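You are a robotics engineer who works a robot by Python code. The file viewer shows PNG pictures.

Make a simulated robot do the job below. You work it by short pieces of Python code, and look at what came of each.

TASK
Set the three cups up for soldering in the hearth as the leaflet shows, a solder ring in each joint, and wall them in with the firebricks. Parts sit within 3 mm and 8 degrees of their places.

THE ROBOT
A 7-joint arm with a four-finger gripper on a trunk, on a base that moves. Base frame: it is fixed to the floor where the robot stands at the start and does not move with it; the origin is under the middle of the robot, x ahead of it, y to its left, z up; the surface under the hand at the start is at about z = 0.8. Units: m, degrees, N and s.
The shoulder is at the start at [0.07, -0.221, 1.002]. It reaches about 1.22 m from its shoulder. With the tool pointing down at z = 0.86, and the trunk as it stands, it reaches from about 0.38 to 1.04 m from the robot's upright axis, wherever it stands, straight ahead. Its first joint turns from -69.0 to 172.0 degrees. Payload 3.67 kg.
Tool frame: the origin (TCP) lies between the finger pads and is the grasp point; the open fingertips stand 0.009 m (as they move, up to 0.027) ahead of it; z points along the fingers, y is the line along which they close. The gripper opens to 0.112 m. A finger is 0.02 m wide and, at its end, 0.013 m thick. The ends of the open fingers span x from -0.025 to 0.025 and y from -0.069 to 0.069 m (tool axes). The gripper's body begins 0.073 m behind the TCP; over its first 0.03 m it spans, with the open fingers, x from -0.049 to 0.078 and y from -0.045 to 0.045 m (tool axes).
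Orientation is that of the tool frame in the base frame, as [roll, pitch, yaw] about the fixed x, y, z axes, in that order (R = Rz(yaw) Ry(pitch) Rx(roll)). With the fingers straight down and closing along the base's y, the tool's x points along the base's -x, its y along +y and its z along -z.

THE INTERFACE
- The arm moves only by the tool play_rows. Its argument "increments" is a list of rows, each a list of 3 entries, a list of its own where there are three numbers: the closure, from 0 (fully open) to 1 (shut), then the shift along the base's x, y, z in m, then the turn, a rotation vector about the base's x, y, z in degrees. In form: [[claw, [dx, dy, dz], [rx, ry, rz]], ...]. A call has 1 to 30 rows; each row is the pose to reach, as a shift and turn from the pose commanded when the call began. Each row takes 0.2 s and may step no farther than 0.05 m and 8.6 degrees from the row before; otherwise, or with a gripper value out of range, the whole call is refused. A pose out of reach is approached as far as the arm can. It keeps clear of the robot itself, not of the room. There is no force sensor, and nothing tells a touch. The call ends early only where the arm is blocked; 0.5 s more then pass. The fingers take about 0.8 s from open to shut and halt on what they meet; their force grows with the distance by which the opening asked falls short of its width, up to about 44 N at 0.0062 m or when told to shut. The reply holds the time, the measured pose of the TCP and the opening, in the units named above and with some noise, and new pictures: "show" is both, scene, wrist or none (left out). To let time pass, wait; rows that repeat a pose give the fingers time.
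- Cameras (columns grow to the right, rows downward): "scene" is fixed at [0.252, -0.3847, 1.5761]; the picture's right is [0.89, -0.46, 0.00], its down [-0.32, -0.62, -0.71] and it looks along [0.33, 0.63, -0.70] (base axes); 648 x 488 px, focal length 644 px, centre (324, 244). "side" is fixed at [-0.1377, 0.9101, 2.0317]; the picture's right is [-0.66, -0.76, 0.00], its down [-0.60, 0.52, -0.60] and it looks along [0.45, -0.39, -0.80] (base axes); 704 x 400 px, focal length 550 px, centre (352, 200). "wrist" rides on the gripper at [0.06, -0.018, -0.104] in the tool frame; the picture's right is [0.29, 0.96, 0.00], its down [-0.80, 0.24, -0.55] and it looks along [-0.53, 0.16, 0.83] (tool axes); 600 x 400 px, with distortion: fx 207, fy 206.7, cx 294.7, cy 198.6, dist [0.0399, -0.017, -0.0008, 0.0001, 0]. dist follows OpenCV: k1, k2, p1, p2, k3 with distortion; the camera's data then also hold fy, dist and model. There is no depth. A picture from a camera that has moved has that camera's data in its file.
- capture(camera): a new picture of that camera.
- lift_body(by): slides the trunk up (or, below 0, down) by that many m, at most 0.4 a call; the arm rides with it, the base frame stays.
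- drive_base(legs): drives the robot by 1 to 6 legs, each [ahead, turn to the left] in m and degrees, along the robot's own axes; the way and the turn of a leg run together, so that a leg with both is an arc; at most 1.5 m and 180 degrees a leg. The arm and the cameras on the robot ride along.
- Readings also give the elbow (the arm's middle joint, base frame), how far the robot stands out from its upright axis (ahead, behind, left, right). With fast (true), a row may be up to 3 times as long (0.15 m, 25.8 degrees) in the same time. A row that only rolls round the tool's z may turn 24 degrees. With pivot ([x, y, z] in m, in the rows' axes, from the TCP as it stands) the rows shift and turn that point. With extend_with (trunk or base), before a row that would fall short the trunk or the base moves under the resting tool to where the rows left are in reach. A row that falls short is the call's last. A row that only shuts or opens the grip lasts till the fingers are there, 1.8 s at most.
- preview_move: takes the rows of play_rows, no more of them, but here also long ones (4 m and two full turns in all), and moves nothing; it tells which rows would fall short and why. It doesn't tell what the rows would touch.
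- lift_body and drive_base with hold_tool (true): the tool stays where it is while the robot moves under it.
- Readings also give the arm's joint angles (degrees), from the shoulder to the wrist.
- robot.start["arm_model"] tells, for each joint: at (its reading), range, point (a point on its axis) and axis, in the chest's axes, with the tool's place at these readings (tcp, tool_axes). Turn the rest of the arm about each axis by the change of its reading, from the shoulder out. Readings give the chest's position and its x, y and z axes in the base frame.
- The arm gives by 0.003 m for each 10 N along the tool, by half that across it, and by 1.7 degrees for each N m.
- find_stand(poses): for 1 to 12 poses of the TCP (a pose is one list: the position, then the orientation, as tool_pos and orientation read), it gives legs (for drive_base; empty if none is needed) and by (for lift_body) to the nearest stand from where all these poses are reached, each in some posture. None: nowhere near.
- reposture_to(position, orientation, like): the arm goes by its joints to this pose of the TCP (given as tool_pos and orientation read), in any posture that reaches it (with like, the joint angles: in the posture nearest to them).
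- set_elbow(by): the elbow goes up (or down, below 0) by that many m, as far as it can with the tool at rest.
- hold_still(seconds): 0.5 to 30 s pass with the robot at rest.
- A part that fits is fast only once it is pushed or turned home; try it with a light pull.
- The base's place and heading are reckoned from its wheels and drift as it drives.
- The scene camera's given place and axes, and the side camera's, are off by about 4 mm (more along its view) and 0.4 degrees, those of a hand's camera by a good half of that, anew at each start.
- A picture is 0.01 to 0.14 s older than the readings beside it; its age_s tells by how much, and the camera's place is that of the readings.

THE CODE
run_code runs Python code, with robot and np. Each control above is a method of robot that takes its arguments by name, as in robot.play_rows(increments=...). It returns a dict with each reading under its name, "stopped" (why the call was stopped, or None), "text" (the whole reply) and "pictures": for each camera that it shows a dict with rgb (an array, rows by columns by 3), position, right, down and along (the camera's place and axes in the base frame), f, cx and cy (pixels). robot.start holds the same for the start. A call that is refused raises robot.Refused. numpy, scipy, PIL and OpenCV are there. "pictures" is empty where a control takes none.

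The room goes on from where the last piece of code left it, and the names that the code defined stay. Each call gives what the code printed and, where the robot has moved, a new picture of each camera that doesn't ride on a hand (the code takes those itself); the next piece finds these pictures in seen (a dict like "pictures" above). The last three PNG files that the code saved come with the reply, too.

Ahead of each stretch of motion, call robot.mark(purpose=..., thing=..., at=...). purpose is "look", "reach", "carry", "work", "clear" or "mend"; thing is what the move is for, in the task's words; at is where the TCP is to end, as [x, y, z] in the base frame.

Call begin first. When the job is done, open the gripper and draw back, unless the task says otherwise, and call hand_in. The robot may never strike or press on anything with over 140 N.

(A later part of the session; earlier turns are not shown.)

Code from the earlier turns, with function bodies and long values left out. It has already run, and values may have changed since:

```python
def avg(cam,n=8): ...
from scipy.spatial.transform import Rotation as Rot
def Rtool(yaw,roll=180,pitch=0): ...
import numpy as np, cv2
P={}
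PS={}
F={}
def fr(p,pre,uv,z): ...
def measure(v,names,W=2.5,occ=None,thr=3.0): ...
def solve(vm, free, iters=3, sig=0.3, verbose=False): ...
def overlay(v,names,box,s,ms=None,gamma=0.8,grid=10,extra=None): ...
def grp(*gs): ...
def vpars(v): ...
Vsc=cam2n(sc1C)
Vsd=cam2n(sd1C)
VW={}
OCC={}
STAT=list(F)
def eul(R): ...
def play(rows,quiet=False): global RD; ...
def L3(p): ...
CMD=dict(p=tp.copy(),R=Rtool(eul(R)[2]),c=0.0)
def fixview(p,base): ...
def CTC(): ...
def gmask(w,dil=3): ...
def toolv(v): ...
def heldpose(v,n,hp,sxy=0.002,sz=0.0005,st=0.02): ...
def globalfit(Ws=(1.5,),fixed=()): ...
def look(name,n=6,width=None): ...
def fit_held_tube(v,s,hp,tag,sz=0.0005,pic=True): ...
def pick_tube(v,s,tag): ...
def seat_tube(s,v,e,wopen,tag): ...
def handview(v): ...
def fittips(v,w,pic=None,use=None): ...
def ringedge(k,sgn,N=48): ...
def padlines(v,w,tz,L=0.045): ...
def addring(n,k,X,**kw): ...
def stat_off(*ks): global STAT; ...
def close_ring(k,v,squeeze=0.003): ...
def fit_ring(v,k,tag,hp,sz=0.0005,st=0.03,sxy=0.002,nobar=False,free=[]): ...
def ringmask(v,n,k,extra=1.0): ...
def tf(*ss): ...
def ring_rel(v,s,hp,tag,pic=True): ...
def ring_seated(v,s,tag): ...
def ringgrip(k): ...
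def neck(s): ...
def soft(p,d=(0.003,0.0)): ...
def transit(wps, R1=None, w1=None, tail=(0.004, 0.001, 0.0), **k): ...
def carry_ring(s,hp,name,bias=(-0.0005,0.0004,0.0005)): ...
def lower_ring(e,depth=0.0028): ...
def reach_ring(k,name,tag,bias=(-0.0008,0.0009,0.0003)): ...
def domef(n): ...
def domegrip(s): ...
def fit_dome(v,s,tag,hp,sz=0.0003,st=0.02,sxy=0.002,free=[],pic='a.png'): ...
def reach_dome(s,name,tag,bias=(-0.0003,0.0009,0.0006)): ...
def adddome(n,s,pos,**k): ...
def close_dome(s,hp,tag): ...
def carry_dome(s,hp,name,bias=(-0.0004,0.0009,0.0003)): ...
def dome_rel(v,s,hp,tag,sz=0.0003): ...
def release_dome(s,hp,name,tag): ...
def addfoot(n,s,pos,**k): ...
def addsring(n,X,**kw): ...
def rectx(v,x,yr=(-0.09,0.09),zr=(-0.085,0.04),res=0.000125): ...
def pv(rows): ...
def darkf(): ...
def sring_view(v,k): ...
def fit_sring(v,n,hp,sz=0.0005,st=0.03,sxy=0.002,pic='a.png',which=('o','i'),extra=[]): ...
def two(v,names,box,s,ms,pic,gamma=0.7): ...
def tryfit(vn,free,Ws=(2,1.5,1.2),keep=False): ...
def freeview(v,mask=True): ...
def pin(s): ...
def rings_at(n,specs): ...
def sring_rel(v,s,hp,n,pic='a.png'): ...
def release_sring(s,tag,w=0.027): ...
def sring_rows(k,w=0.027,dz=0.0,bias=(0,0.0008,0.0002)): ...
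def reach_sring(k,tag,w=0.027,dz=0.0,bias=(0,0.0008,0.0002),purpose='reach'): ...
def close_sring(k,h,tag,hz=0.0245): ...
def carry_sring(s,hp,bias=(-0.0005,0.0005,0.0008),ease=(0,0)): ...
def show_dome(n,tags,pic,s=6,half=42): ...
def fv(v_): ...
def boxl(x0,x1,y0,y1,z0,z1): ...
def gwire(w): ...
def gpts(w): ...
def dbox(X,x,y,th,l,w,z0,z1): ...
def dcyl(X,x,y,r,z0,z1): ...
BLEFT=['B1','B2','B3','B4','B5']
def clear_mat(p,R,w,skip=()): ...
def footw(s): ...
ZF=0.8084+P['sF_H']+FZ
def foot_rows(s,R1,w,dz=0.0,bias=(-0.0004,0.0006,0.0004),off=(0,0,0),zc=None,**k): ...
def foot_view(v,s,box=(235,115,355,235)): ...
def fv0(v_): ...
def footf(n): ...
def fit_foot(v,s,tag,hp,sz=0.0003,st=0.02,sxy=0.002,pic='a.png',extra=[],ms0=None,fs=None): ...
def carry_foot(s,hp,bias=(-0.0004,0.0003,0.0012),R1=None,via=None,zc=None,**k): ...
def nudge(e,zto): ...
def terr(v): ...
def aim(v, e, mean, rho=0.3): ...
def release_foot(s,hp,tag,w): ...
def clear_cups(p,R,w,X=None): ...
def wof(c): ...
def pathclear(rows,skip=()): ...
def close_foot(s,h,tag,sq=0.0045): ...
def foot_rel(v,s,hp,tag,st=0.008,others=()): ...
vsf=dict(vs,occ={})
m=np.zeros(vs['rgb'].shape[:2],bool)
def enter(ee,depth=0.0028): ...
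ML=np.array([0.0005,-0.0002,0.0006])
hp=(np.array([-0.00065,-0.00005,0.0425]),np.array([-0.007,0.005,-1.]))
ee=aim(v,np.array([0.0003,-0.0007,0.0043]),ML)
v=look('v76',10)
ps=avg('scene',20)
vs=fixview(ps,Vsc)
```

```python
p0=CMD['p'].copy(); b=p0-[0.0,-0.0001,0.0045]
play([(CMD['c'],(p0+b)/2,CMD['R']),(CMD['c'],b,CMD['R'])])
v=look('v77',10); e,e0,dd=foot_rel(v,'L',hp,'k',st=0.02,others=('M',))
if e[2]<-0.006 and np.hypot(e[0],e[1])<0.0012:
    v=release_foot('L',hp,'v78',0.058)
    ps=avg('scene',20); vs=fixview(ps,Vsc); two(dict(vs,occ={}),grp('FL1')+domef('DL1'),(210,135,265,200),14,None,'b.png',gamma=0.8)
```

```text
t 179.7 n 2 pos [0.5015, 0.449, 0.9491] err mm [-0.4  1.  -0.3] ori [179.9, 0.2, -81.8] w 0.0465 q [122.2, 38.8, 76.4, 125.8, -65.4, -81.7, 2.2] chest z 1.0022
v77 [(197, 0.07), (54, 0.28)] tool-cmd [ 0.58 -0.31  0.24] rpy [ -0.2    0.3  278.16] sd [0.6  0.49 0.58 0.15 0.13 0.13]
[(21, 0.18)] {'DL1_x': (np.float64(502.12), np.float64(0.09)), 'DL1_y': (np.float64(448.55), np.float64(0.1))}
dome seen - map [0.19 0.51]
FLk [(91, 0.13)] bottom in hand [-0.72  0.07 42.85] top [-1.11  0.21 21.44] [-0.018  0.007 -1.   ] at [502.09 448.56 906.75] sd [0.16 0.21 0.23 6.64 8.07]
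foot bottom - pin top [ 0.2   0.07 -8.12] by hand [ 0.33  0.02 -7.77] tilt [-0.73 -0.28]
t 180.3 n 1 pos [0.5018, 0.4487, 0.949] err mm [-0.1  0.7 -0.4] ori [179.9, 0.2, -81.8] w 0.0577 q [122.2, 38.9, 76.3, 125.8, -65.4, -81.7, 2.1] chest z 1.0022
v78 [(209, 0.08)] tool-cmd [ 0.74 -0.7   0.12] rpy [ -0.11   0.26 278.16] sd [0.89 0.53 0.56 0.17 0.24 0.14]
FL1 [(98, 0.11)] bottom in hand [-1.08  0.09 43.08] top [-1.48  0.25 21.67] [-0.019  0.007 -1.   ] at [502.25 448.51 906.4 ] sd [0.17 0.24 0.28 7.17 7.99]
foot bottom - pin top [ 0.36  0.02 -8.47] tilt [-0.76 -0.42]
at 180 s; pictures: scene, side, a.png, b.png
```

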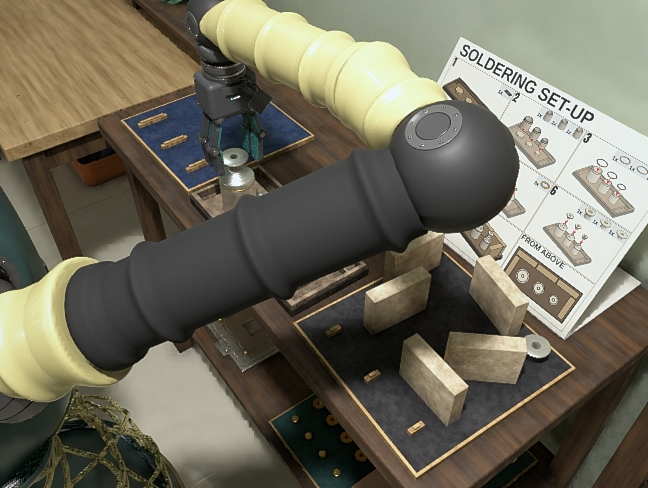

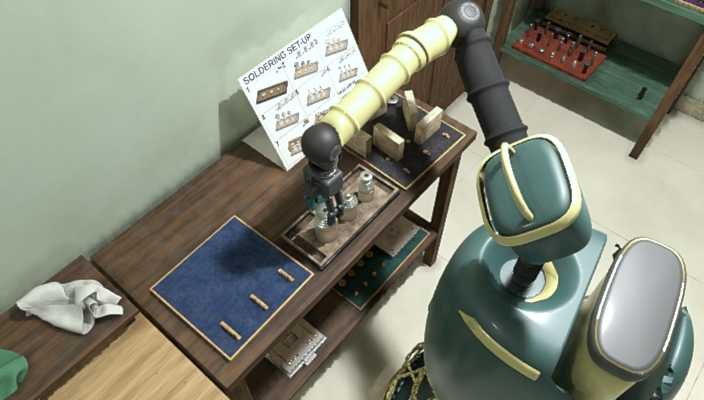

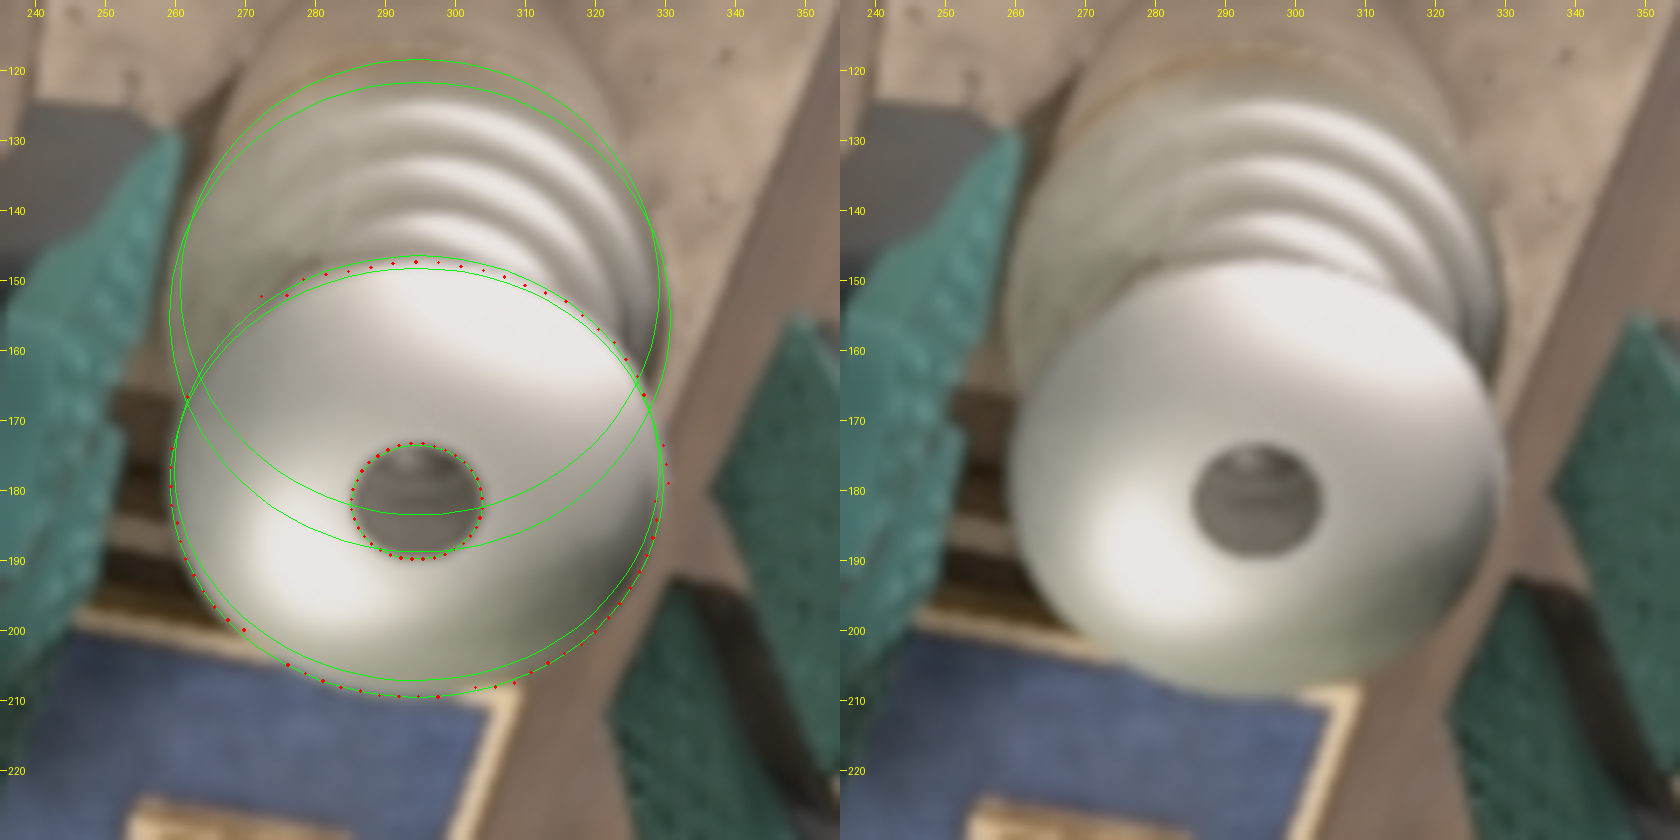

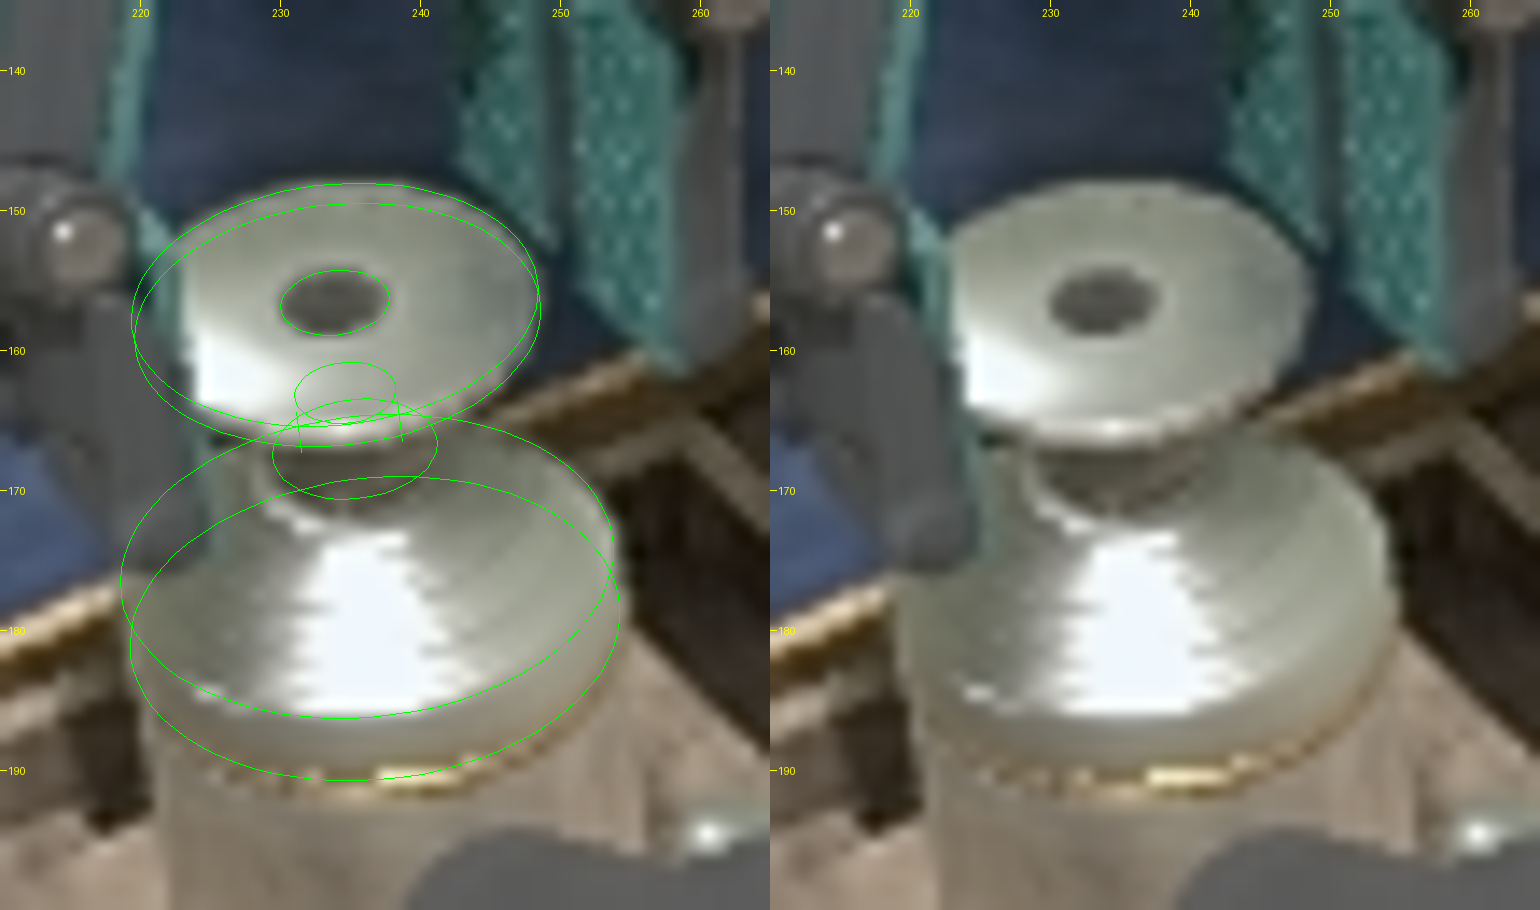

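```python
ps=avg('scene',24); vs=fixview(ps,Vsc); psd=avg('side',24); vsd=fixview(psd,Vsd)
print([f for f in STAT if f.startswith('B')], F['B4_0'] if 'B4_0' in F else '')
BR=[f for f in STAT if f.startswith('B')]
for b in BLEFT: OCC[b]=('box',P[b+'_x'],P[b+'_y'],P[b+'_th'],P['B_l']+0.001,P['B_w']+0.001,0.808,P['B_z']+0.0005)
def reocc(v_):
    w=dict(v_); w['occ']={**v_.get('occ',{}),**{b:OCC[b] for b in BLEFT}}; return w
tags=['v0','v47','v52','v54','v60','v61','v66','v73','v74']
MDF=[f for f in STAT if not f.startswith('B')]
vn=[(reocc(VW[t]),STAT+(grp('fM') if t!='v0' else [])+(grp('fL') if t in('v0','v73') else [])) for t in tags]+[(reocc(Vsc),BR+grp('fM')+grp('fL')),(reocc(Vsd),BR+grp('fM')+grp('fL')),(reocc(vs),[f for f in BR if f[:2]!='B1']+grp('fM'))]
free=[b+q for b in BLEFT for q in ('_x','_y','_th')]+['B_l','B_w','B_z','fM_x','fM_y','fL_x','fL_y','sFM_R']
old=dict(P)
for k in free: PS[k]=(P[k],0.003 if not k.endswith('th') else 0.05)
for W in (3,2,1.3):
    vm=[(v_,measure(v_,n,W)) for v_,n in vn]; sd,stats=solve(vm,free+sum([vpars(VW[t]) for t in tags],[]))
print(stats)
for k in free: print(k,round(P[k]*1000,2),round((P[k]-old[k])*1000,2),round(sd[k]*1000,2))
for t in tags: print(t,(terr(VW[t])*1000).round(2) if 'cmd' in VW[t] else '')
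overlay(vm[-1][0],BR+grp('fM'),(390,245,570,430),6,vm[-1][1]).save('a.png')
overlay(vm[7][0],STAT,(0,0,600,300),3,vm[7][1],grid=0).save('b.png')
```

```text
['B1_t0', 'B1_t1', 'B1_t2', 'B1_t3', 'B2_t0', 'B2_t1', 'B2_t2', 'B2_t3', 'B3_t0', 'B3_t1', 'B3_t2', 'B3_t3', 'B4_t0', 'B4_t1', 'B4_t2', 'B4_t3', 'B5_t0', 'B5_t1', 'B5_t2', 'B5_t3'] 
[(892, 0.17), (303, 0.18), (266, 0.17), (382, 0.08), (328, 0.16), (269, 0.16), (259, 0.14), (177, 0.21), (74, 0.13), (479, 0.11), (436, 0.19), (322, 0.1)]
B1_x 693.31 0.95 0.18
B1_y 184.59 0.13 0.08
B1_th 140.28 -3.56 2.24
B2_x 623.09 -0.25 0.14
B2_y 120.07 0.19 0.07
B2_th 79.92 -9.5 2.35
B3_x 760.24 0.13 0.07
B3_y 61.14 0.19 0.16
B3_th 1517.34 -3.1 0.99
B4_x 675.28 -0.33 0.11
B4_y -19.21 0.23 0.07
B4_th -564.95 0.37 0.9
B5_x 594.65 0.03 0.05
B5_y -16.53 0.17 0.07
B5_th 1706.97 1.01 1.31
B_l 49.76 -0.19 0.05
B_w 11.91 0.05 0.01
B_z 883.5 -0.16 0.04
fM_x 765.57 0.14 0.12
fM_y -26.51 -0.16 0.1
fL_x 663.03 -0.06 0.08
fL_y 68.26 0.22 0.1
sFM_R 19.67 0.07 0.1
v0 
v47 [ 0.06  0.85 -0.18]
v52 [-1.04  0.87 -0.53]
v54 [-1.41  0.28  1.4 ]
v60 [-0.05  0.64  0.27]
v61 [-0.6   0.5   0.32]
v66 [-0.57  1.4   0.48]
v73 [-0.05 -0.3  -0.38]
v74 [-0.14 -1.1  -0.48]
at 180 s; pictures: a.png, b.png
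```

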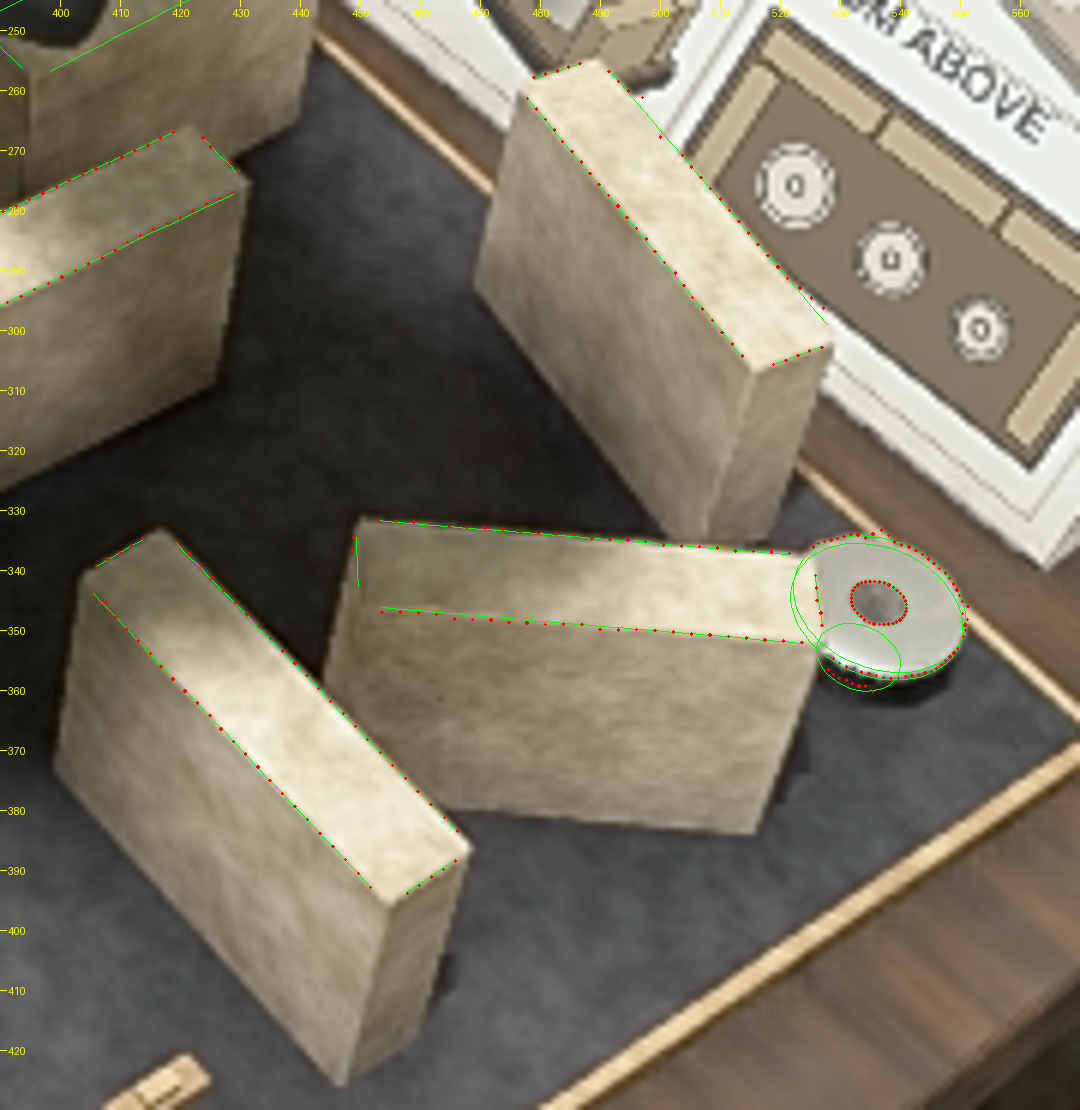

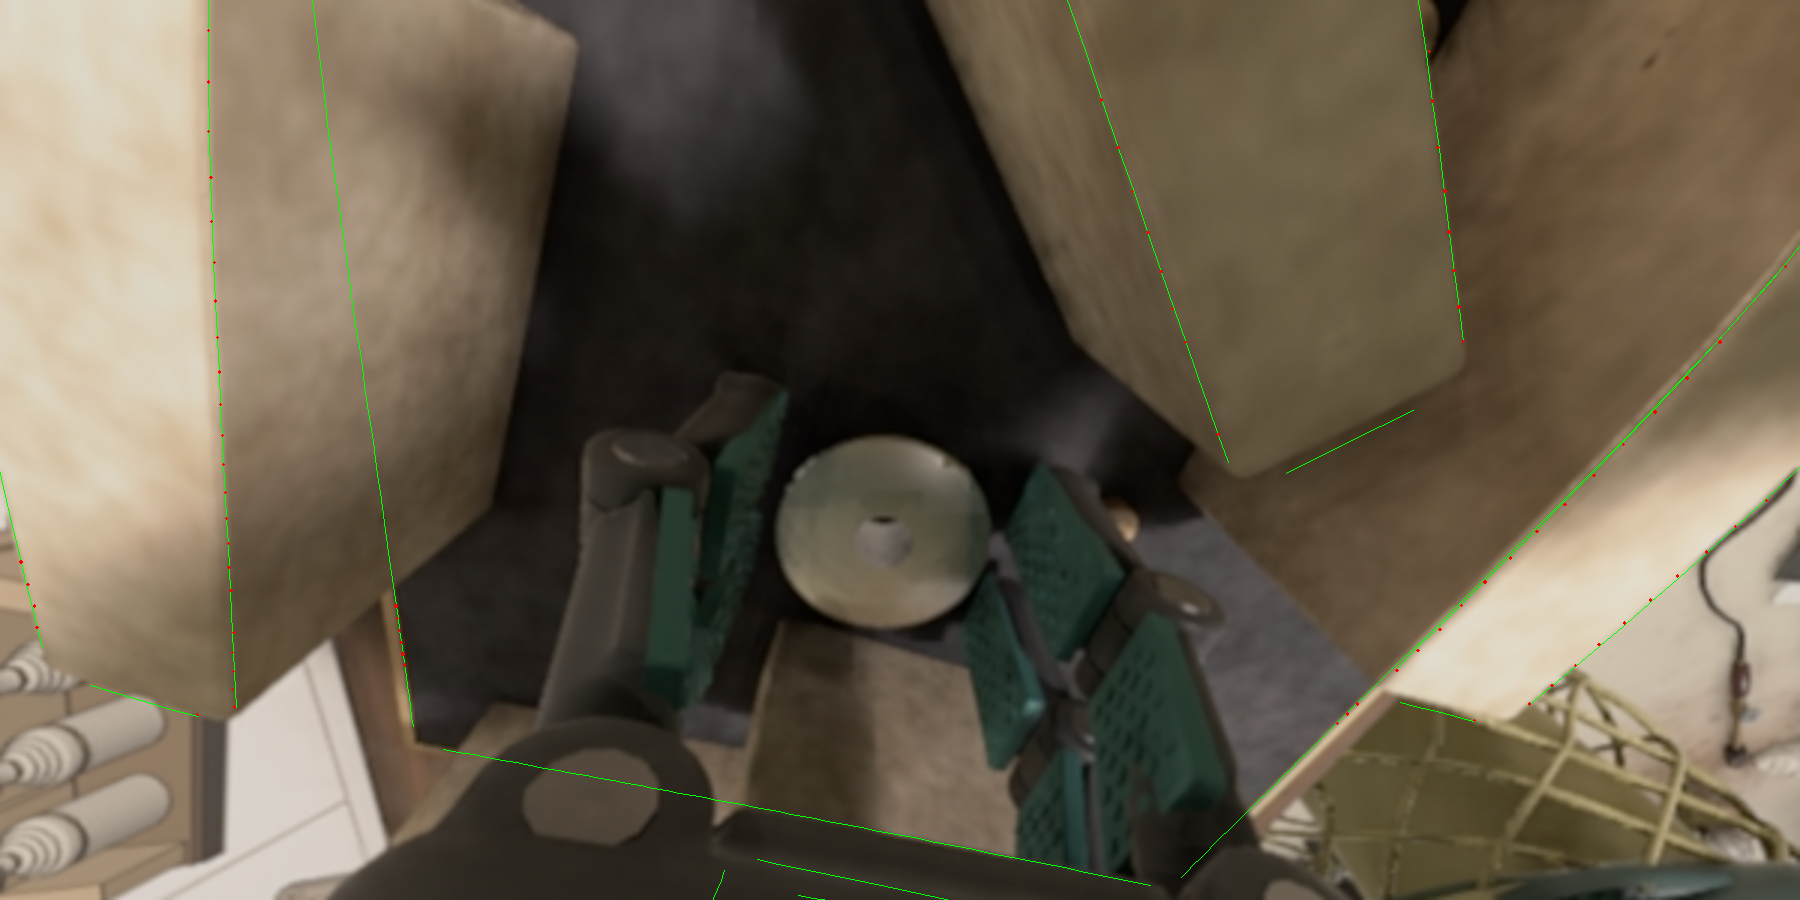

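```python
for k in free: PS[k]=(P[k],0.003 if not k.endswith('th') else 0.05)
for W,W2 in ((2,6),(2,4),(1.5,3)):
    vm=[]
    for (v_,n),t in zip(vn,tags+['a','b','c']):
        ms=measure(v_,n,W)
        if t in('v73','v74'): ms.update(measure(v_,[f for f in BR],W2,thr=1.0))
        vm.append((v_,ms))
    sd,stats=solve(vm,free+sum([vpars(VW[t]) for t in tags],[]))
print(stats)
for k in free: print(k,round(P[k]*1000,2),round((P[k]-old[k])*1000,2),round(sd[k]*1000,2),end=' | ')
print()
for t in ('v73','v74'): print(t,(terr(VW[t])*1000).round(2))
overlay(vm[7][0],STAT,(380,80,600,260),7,vm[7][1]).save('a.png')
for y in (279,281,282,283,284,285):
    R_=Rtool(y); print(y,[clear_mat(np.array([P['fM_x'],P['fM_y'],ZF])-R_.apply([0,o,0]),R_,0.044,skip=('B1','B2','B5')) for o in (0,0.001)])
```

```text
[(891, 0.17), (303, 0.18), (266, 0.16), (382, 0.08), (337, 0.17), (268, 0.17), (267, 0.17), (196, 0.25), (95, 0.18), (480, 0.12), (437, 0.16), (327, 0.16)]
B1_x 693.35 1.0 0.18 | B1_y 184.55 0.09 0.08 | B1_th 140.31 -3.53 2.27 | B2_x 623.1 -0.23 0.14 | B2_y 120.08 0.2 0.07 | B2_th 79.41 -10.0 2.36 | B3_x 760.18 0.07 0.07 | B3_y 61.25 0.3 0.14 | B3_th 1517.44 -3.0 0.96 | B4_x 675.59 -0.02 0.08 | B4_y -19.48 -0.04 0.05 | B4_th -566.71 -1.38 0.9 | B5_x 594.64 0.03 0.05 | B5_y -16.61 0.09 0.06 | B5_th 1711.61 5.65 1.27 | B_l 49.73 -0.23 0.05 | B_w 12.03 0.17 0.01 | B_z 883.47 -0.19 0.04 | fM_x 765.61 0.17 0.13 | fM_y -26.53 -0.18 0.1 | fL_x 662.66 -0.42 0.08 | fL_y 68.74 0.7 0.09 | sFM_R 19.67 0.07 0.1 | 
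v73 [-0.52  0.23 -0.18]
v74 [-0.68 -0.43 -0.19]
279 [{'B3': np.float64(16.7), 'B4': np.float64(0.4), 'fM': np.float64(2.9)}, {'B3': np.float64(17.5), 'B4': np.float64(1.2), 'fM': np.float64(1.9)}]
281 [{'B3': np.float64(15.6), 'B4': np.float64(1.5), 'fM': np.float64(2.9)}, {'B3': np.float64(16.3), 'B4': np.float64(2.3), 'fM': np.float64(1.9)}]
282 [{'B3': np.float64(15.0), 'B4': np.float64(2.1), 'fM': np.float64(2.9)}, {'B3': np.float64(15.7), 'B4': np.float64(2.8), 'fM': np.float64(1.9)}]
283 [{'B3': np.float64(14.4), 'B4': np.float64(2.5), 'fM': np.float64(2.9)}, {'B3': np.float64(15.1), 'B4': np.float64(3.2), 'fM': np.float64(1.9)}]
284 [{'B3': np.float64(13.8), 'B4': np.float64(1.9), 'fM': np.float64(2.9)}, {'B3': np.float64(14.5), 'B4': np.float64(2.6), 'fM': np.float64(1.9)}]
285 [{'B3': np.float64(13.3), 'B4': np.float64(1.4), 'fM': np.float64(2.9)}, {'B3': np.float64(13.9), 'B4': np.float64(2.1), 'fM': np.float64(1.9)}]
at 180 s; pictures: a.png
```

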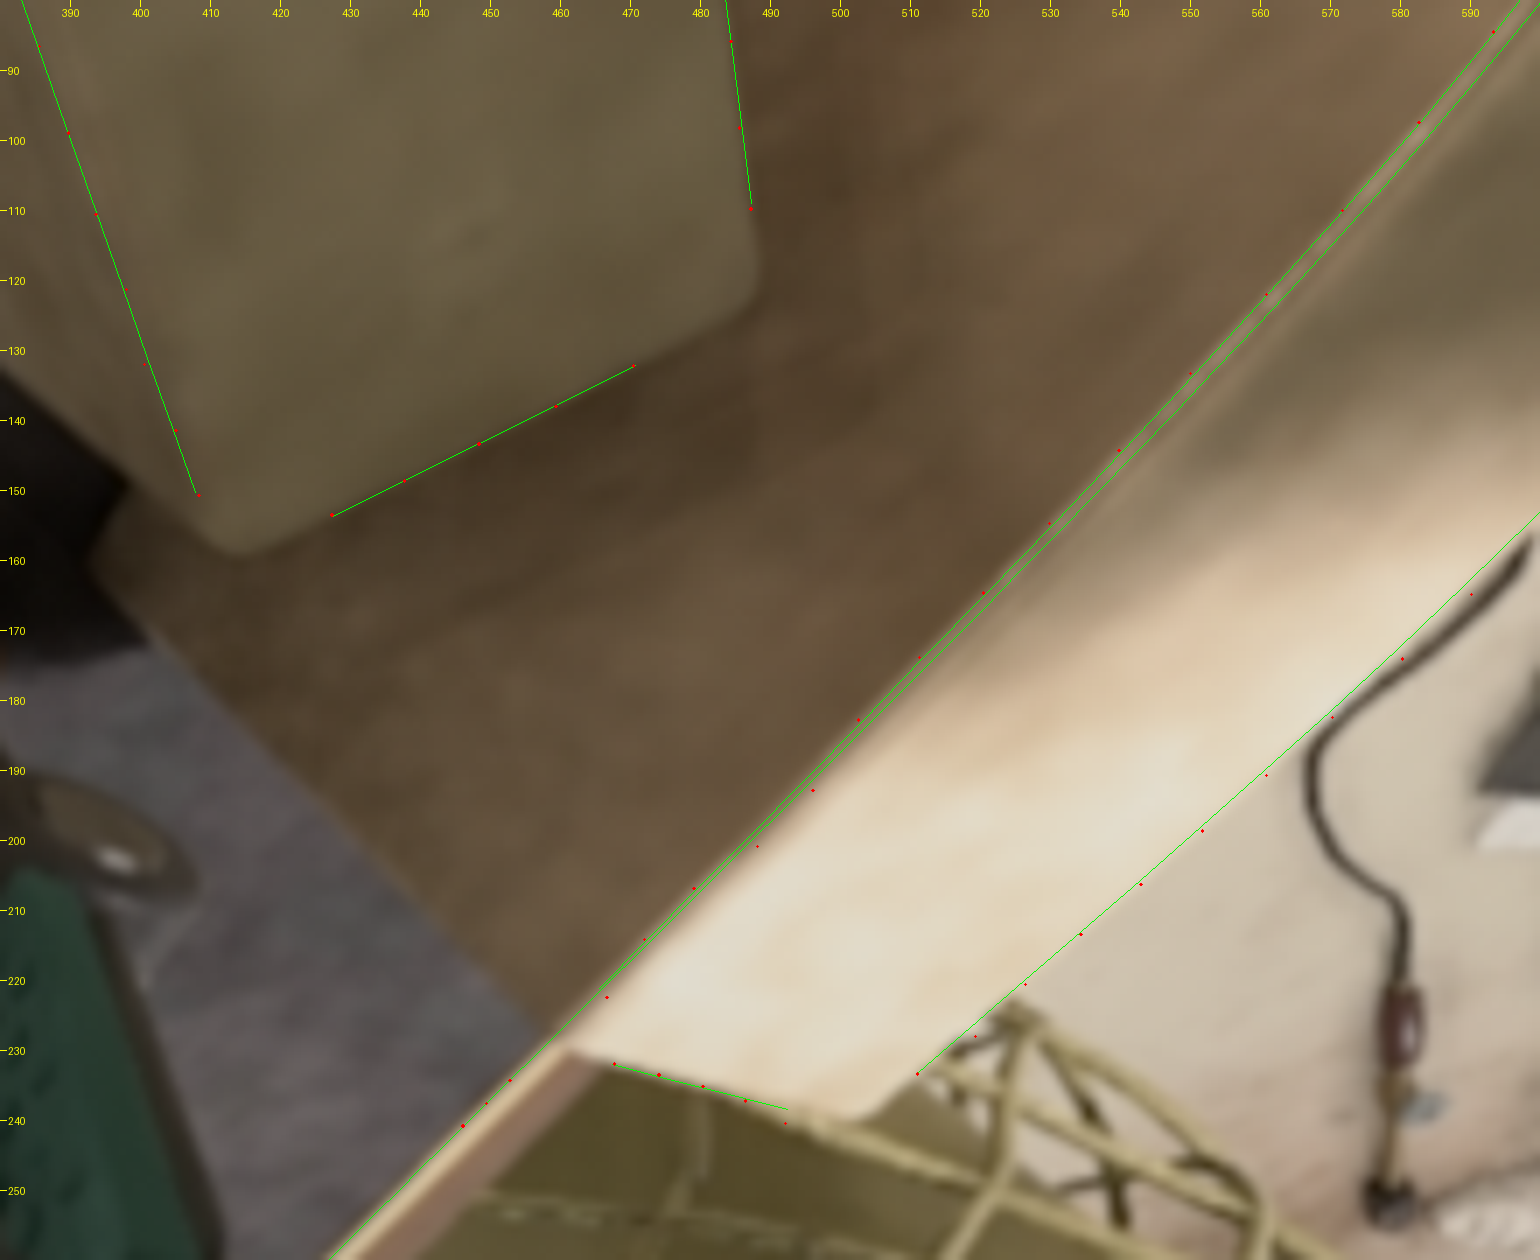

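```python
RM_=Rtool(282.7)
tgt,rows=foot_rows('M',RM_,0.0437,dz=0.025,bias=(-0.0003,0.0,0.0),off=-RM_.apply([0,0.0008,0]),rot_span=(0.15,0.7),w_span=(0.15,0.6)); print(len(rows),pv(rows),pathclear(rows))
for c_,p_,R_ in rows: print(round(wof(c_),4),p_.round(4),eul(R_.as_matrix()).round(1))
```

```text
25 every row is in reach {'B3': (15.5, 19), 'B4': (7.9, 24), 'fM': (18.1, 24), 'cupL': (5.0, 0), 'cupM': (38.3, 7), 'cupS': (29.6, 8)}
0.058 [0.5019 0.448  0.9522] [  0.   0. 278.]
0.058 [0.5019 0.4479 0.9606] [  0.   0. 278.]
0.058 [0.5046 0.4431 0.9732] [  0.   0. 278.]
0.058 [0.5137 0.4268 0.978 ] [  0.   0. 278.]
0.058 [0.526  0.4047 0.9767] [  0.   0. 278.]
0.0576 [0.5411 0.3777 0.975 ] [  0.    0.  278.1]
0.0558 [0.5589 0.3458 0.973 ] [  0.    0.  278.6]
0.0538 [0.5778 0.312  0.9709] [  0.    0.  279.1]
0.0518 [0.5967 0.2781 0.9688] [  0.    0.  279.7]
0.0498 [0.6156 0.2442 0.9668] [  0.    0.  280.2]
0.0479 [0.6345 0.2103 0.9647] [  0.    0.  280.7]
0.0459 [0.6534 0.1764 0.9626] [  0.    0.  281.3]
0.0439 [0.6723 0.1426 0.9605] [  0.    0.  281.8]
0.0437 [0.6912 0.1087 0.9584] [  0.    0.  282.3]
0.0437 [0.7101 0.0748 0.9563] [  0.    0.  282.7]
0.0437 [0.729  0.0409 0.9542] [  0.    0.  282.7]
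0.0437 [0.7468 0.009  0.9522] [  0.    0.  282.7]
0.0437 [ 0.7616 -0.0174  0.9475] [  0.    0.  282.7]
0.0437 [ 0.7667 -0.0266  0.9257] [  0.    0.  282.7]
0.0437 [ 0.7668 -0.0266  0.906 ] [  0.    0.  282.7]
0.0437 [ 0.7668 -0.0266  0.8919] [  0.    0.  282.7]
0.0437 [ 0.7668 -0.0266  0.8835] [  0.    0.  282.7]
0.0437 [ 0.7668 -0.0266  0.8807] [  0.    0.  282.7]
0.0437 [ 0.7668 -0.0266  0.8777] [  0.    0.  282.7]
0.0437 [ 0.7668 -0.0266  0.8767] [  0.    0.  282.7]
at 180 s; pictures: scene, side
```

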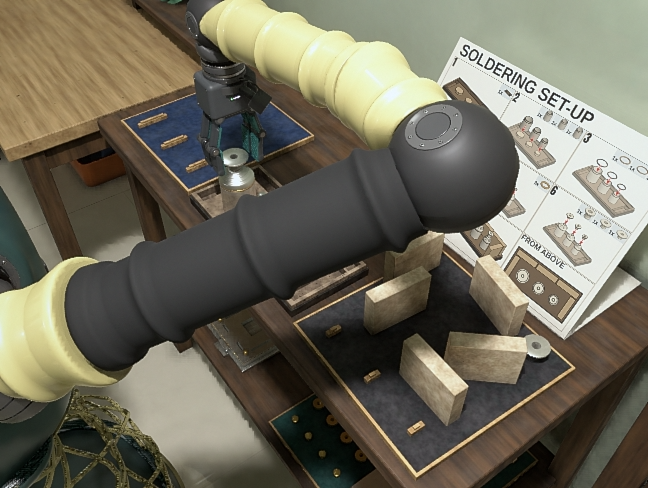

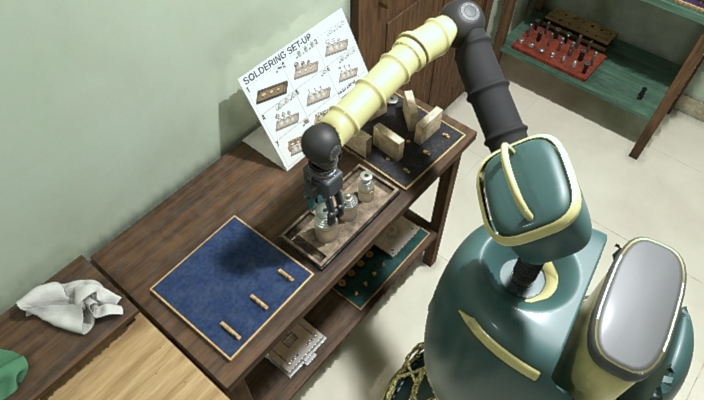

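```python
tgt,rows=foot_rows('M',RM_,0.0437,dz=0.025,bias=(-0.0003,0.0,0.0),off=-RM_.apply([0,0.0008,0]),zc=0.985,rot_span=(0.15,0.7),w_span=(0.15,0.6))
robot.mark(purpose='reach',thing='foot of the middle cup',at=L3(tgt-[0,0,0.025])); play(rows)
v=look('v79',10); h=foot_view(v,'M')
t,R=toolv(v); cor=fr(P,'B4_',np.array([[P['B_l'],P['B_w']]]),P['B_z'])[0]; print('B4 corner in hand',(R.T@(cor-t)*1000).round(2))
print(clear_mat(t-[0,0,0.025],Rot.from_matrix(R),v['width']))
```

```text
t 185.6 n 25 pos [0.7666, -0.0268, 0.8766] err mm [-0.2 -0.2 -0.1] ori [-179.9, 0.2, -77.2] w 0.0439 q [120.1, 80.5, 66.7, 103.1, -83.8, -95.1, -62.7] chest z 1.0039
v79 [(117, 0.1)] tool-cmd [-0.73  0.49 -0.16] rpy [  0.02  -0.   282.71] sd [0.98 0.61 0.37 0.12 0.19 0.11]
fM [(100, 0.25)] at 0.7652709647619824 -0.026223537430814965 top in hand [-0.1   0.76 46.69]
B4 corner in hand [ 0.38 43.16 -6.96]
{'B1': np.float64(161.8), 'B2': np.float64(114.7), 'B3': np.float64(14.7), 'B4': np.float64(2.7), 'B5': np.float64(111.4), 'fM': np.float64(2.1)}
at 186 s; pictures: scene, side, a.png, b.png
```

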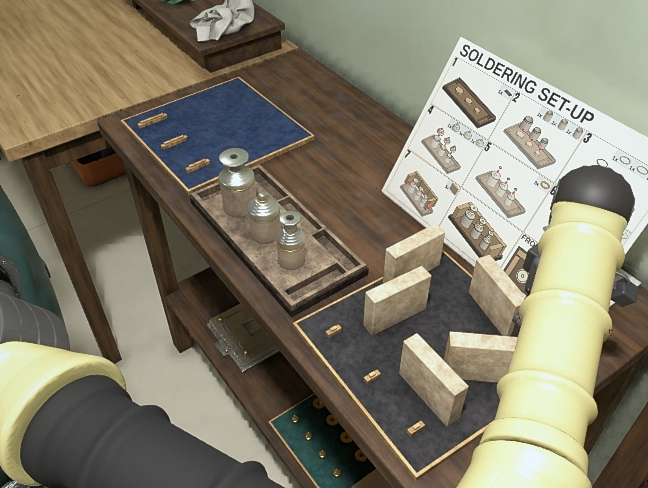

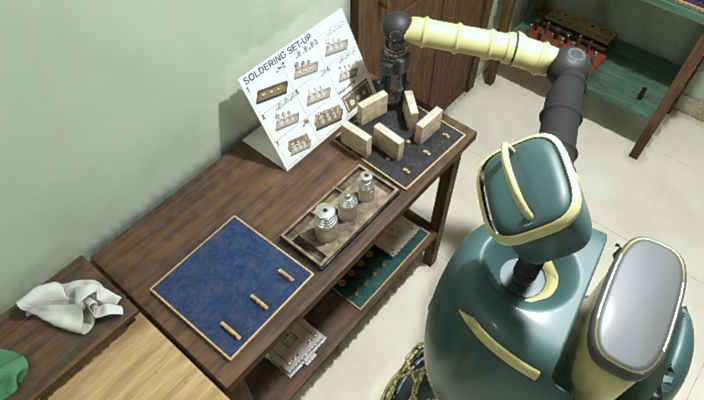

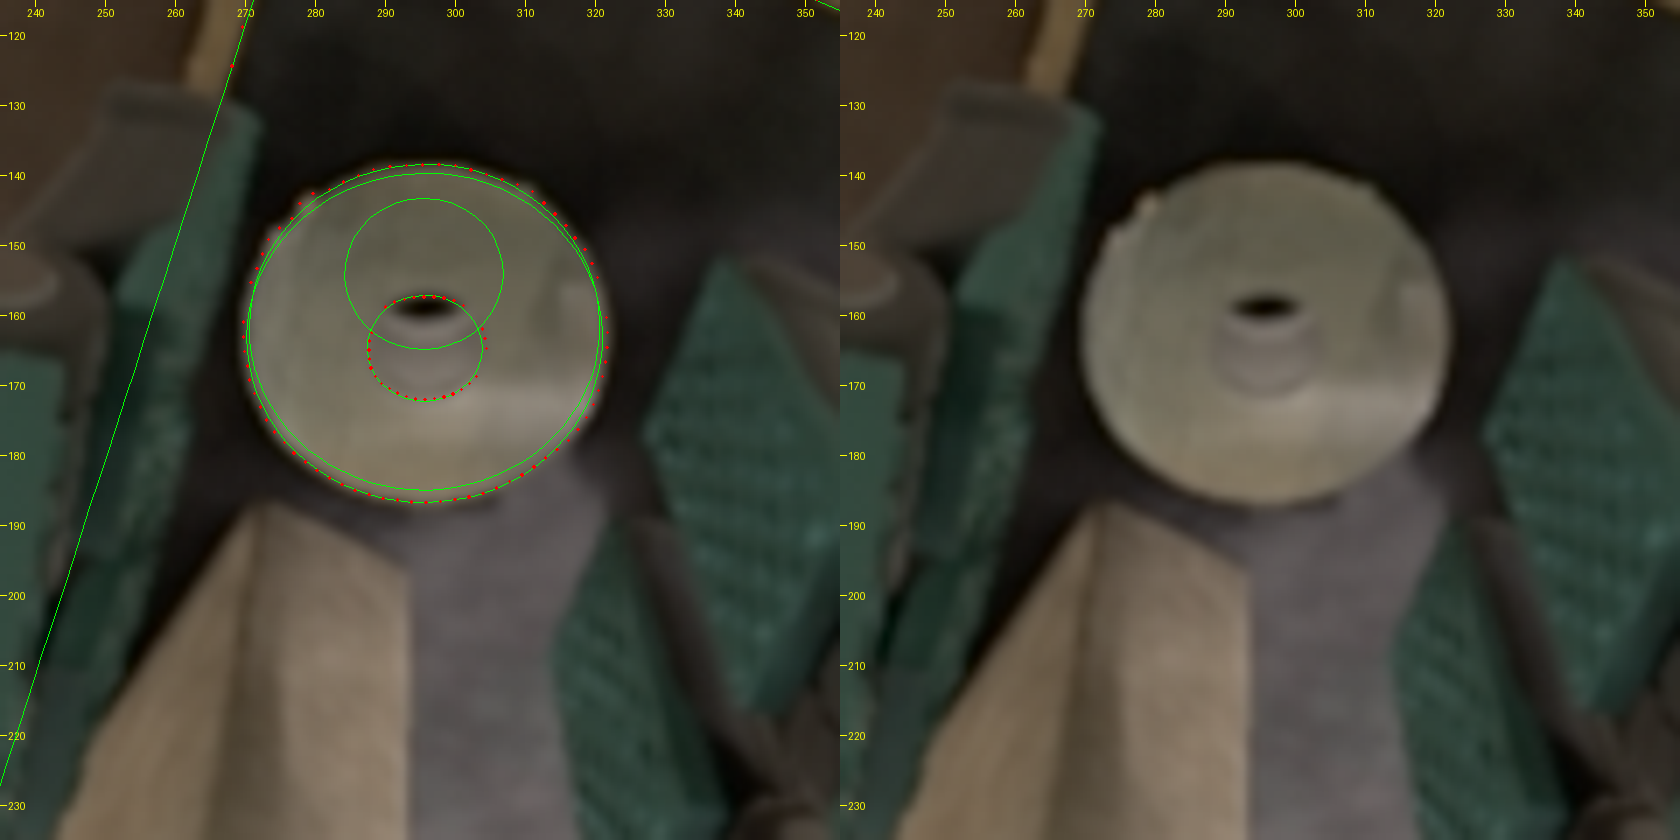

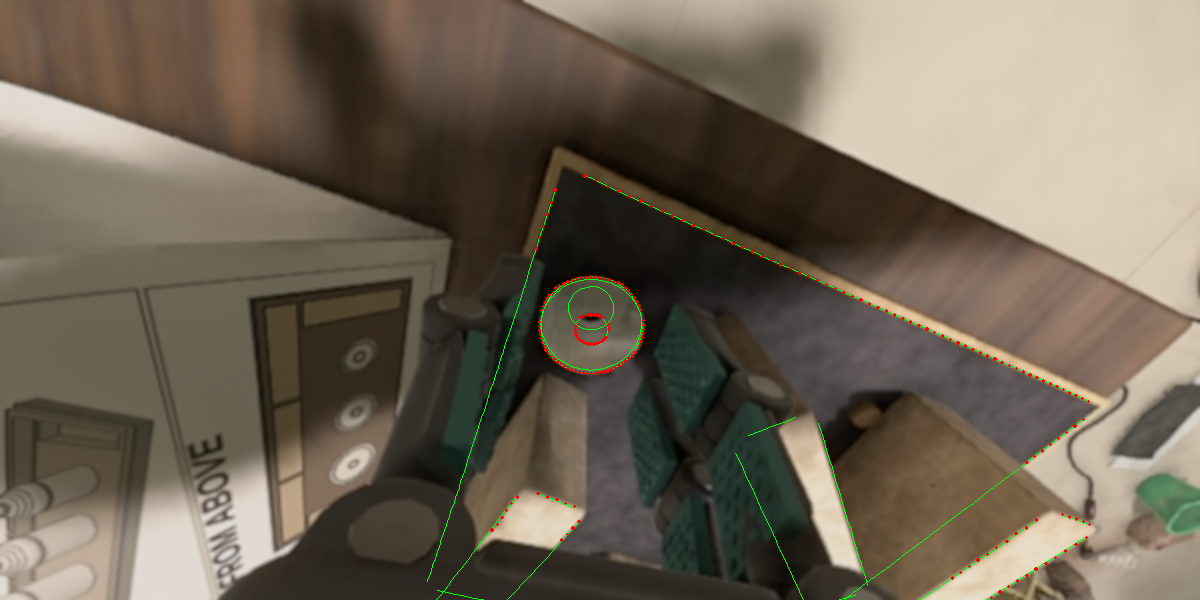

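```python
b=CMD['p']+CMD['R'].apply([0.0002,0.0001,0])-[0,0,h[2]-0.0222]
play([(CMD['c'],b+[0,0,d],CMD['R']) for d in (0.022,0.017,0.012,0.007,0.003,0.0007,0.0)])
v=look('v80',10); h=foot_view(v,'M')
t,R=toolv(v); print('B4 corner in hand',(R.T@(cor-t)*1000).round(2)); print(clear_mat(t,Rot.from_matrix(R),v['width']))
```

```text
t 187.6 n 7 pos [0.7674, -0.026, 0.8521] err mm [ 0.7  0.9 -0.1] ori [-179.9, 0.2, -77.2] w 0.0439 q [116.8, 80.9, 68.0, 103.6, -84.9, -93.3, -62.6] chest z 1.0027
v80 [(106, 0.09)] tool-cmd [-1.64  1.42 -0.58] rpy [  0.01  -0.06 282.72] sd [0.96 0.68 0.42 0.15 0.2  0.11]
fM [(102, 0.33)] at 0.7650999428611869 -0.026371441582273704 top in hand [ 0.89  0.17 21.78]
B4 corner in hand [  1.31  42.38 -31.87]
{'B1': np.float64(160.8), 'B2': np.float64(113.8), 'B3': np.float64(13.5), 'B4': np.float64(1.5), 'B5': np.float64(110.5), 'fM': np.float64(2.5)}
at 188 s; pictures: scene, side, a.png, b.png
```

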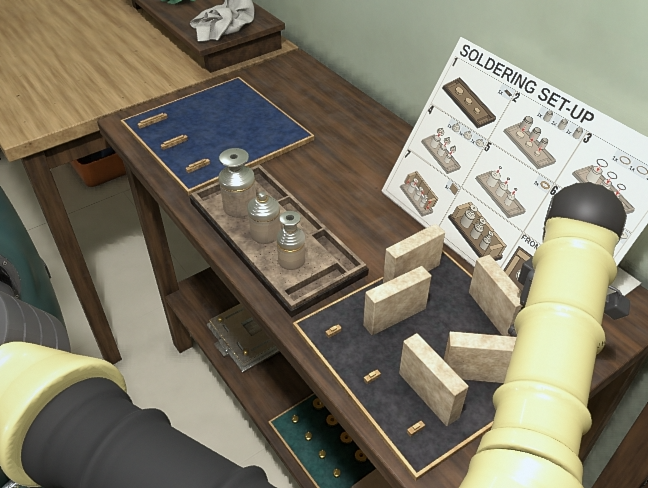

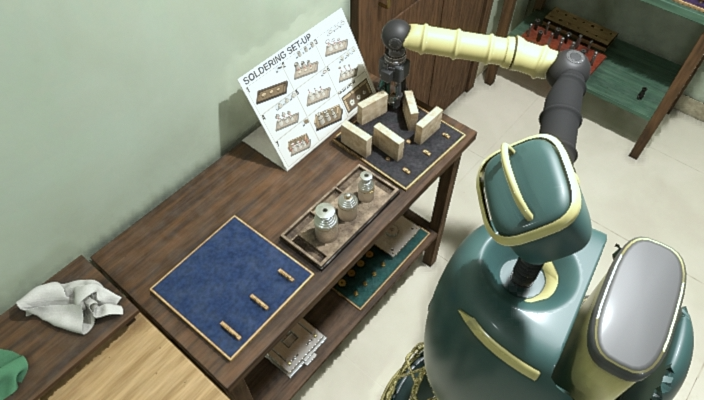

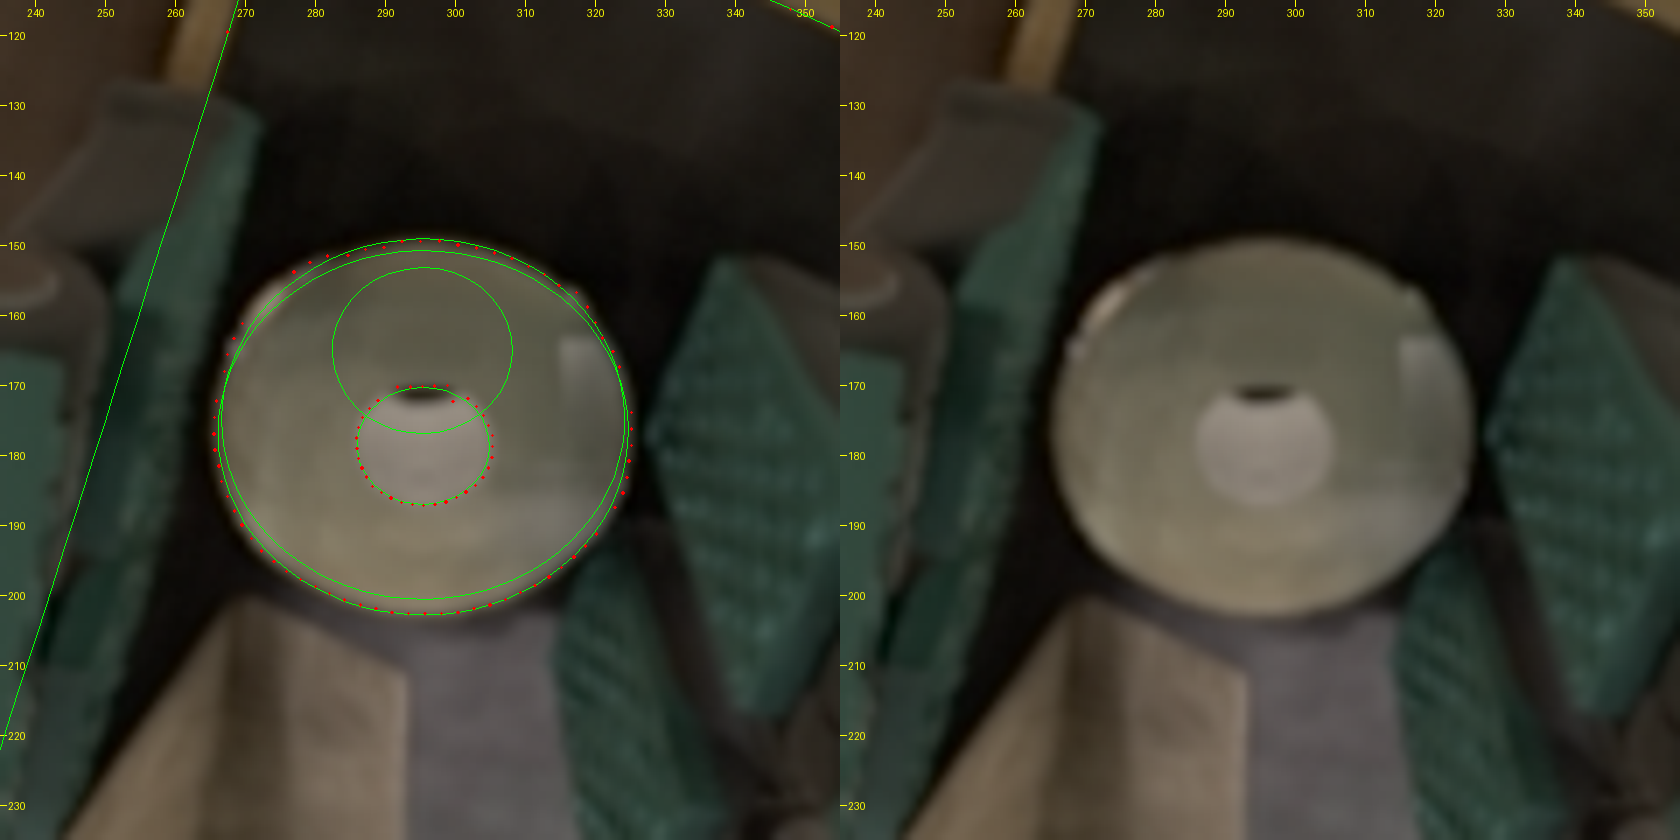

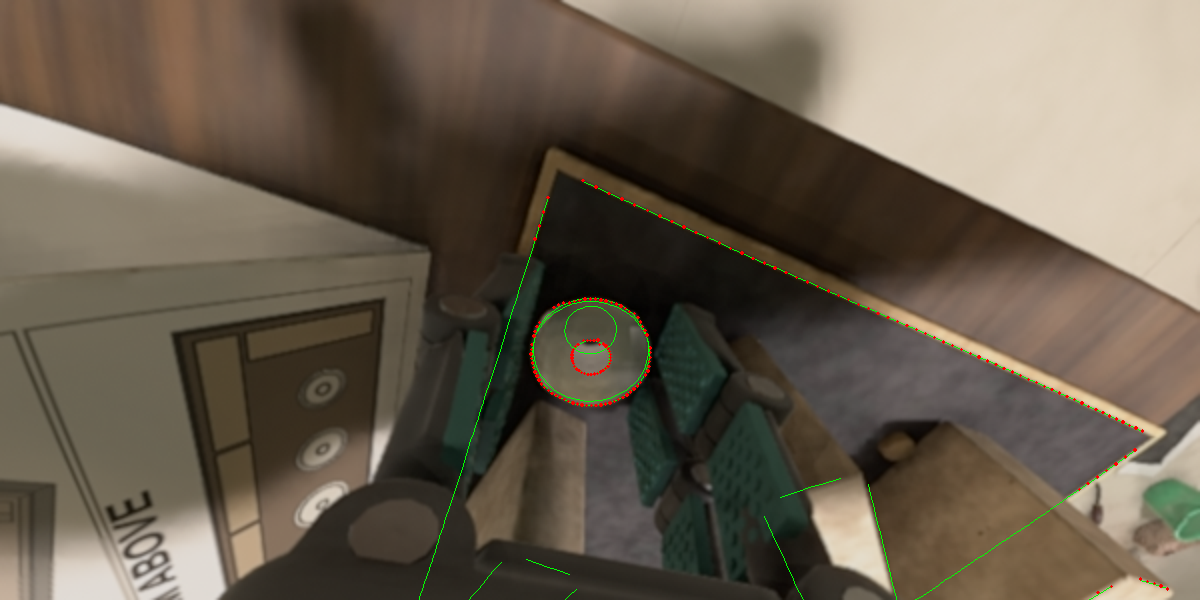

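```python
P['sFM_R']=0.01985
hp=close_foot('M',np.array([0.0007,0.0,h[2]]),'v81')
```

```text
t 188.4 n 2 pos [0.7664, -0.0267, 0.851] err mm [-0.5  1.1 -1.2] ori [-180.0, 0.3, -77.2] w 0.0369 q [116.8, 81.0, 68.0, 103.5, -84.8, -93.3, -62.7] chest z 1.0027
v81 [(106, 0.1)] tool-cmd [-0.79  0.92 -0.14] rpy [  0.02   0.01 282.72] sd [0.98 0.67 0.41 0.15 0.2  0.11]
FMg [(86, 0.27)] bottom in hand [-0.17 -0.1  43.03] top [-0.25 -0.   21.62] [-0.004  0.005 -1.   ] at [766.2  -26.72 809.02] sd [0.18 0.27 0.37 6.54 6.53]
at 188 s; pictures: scene, side, a.png
```

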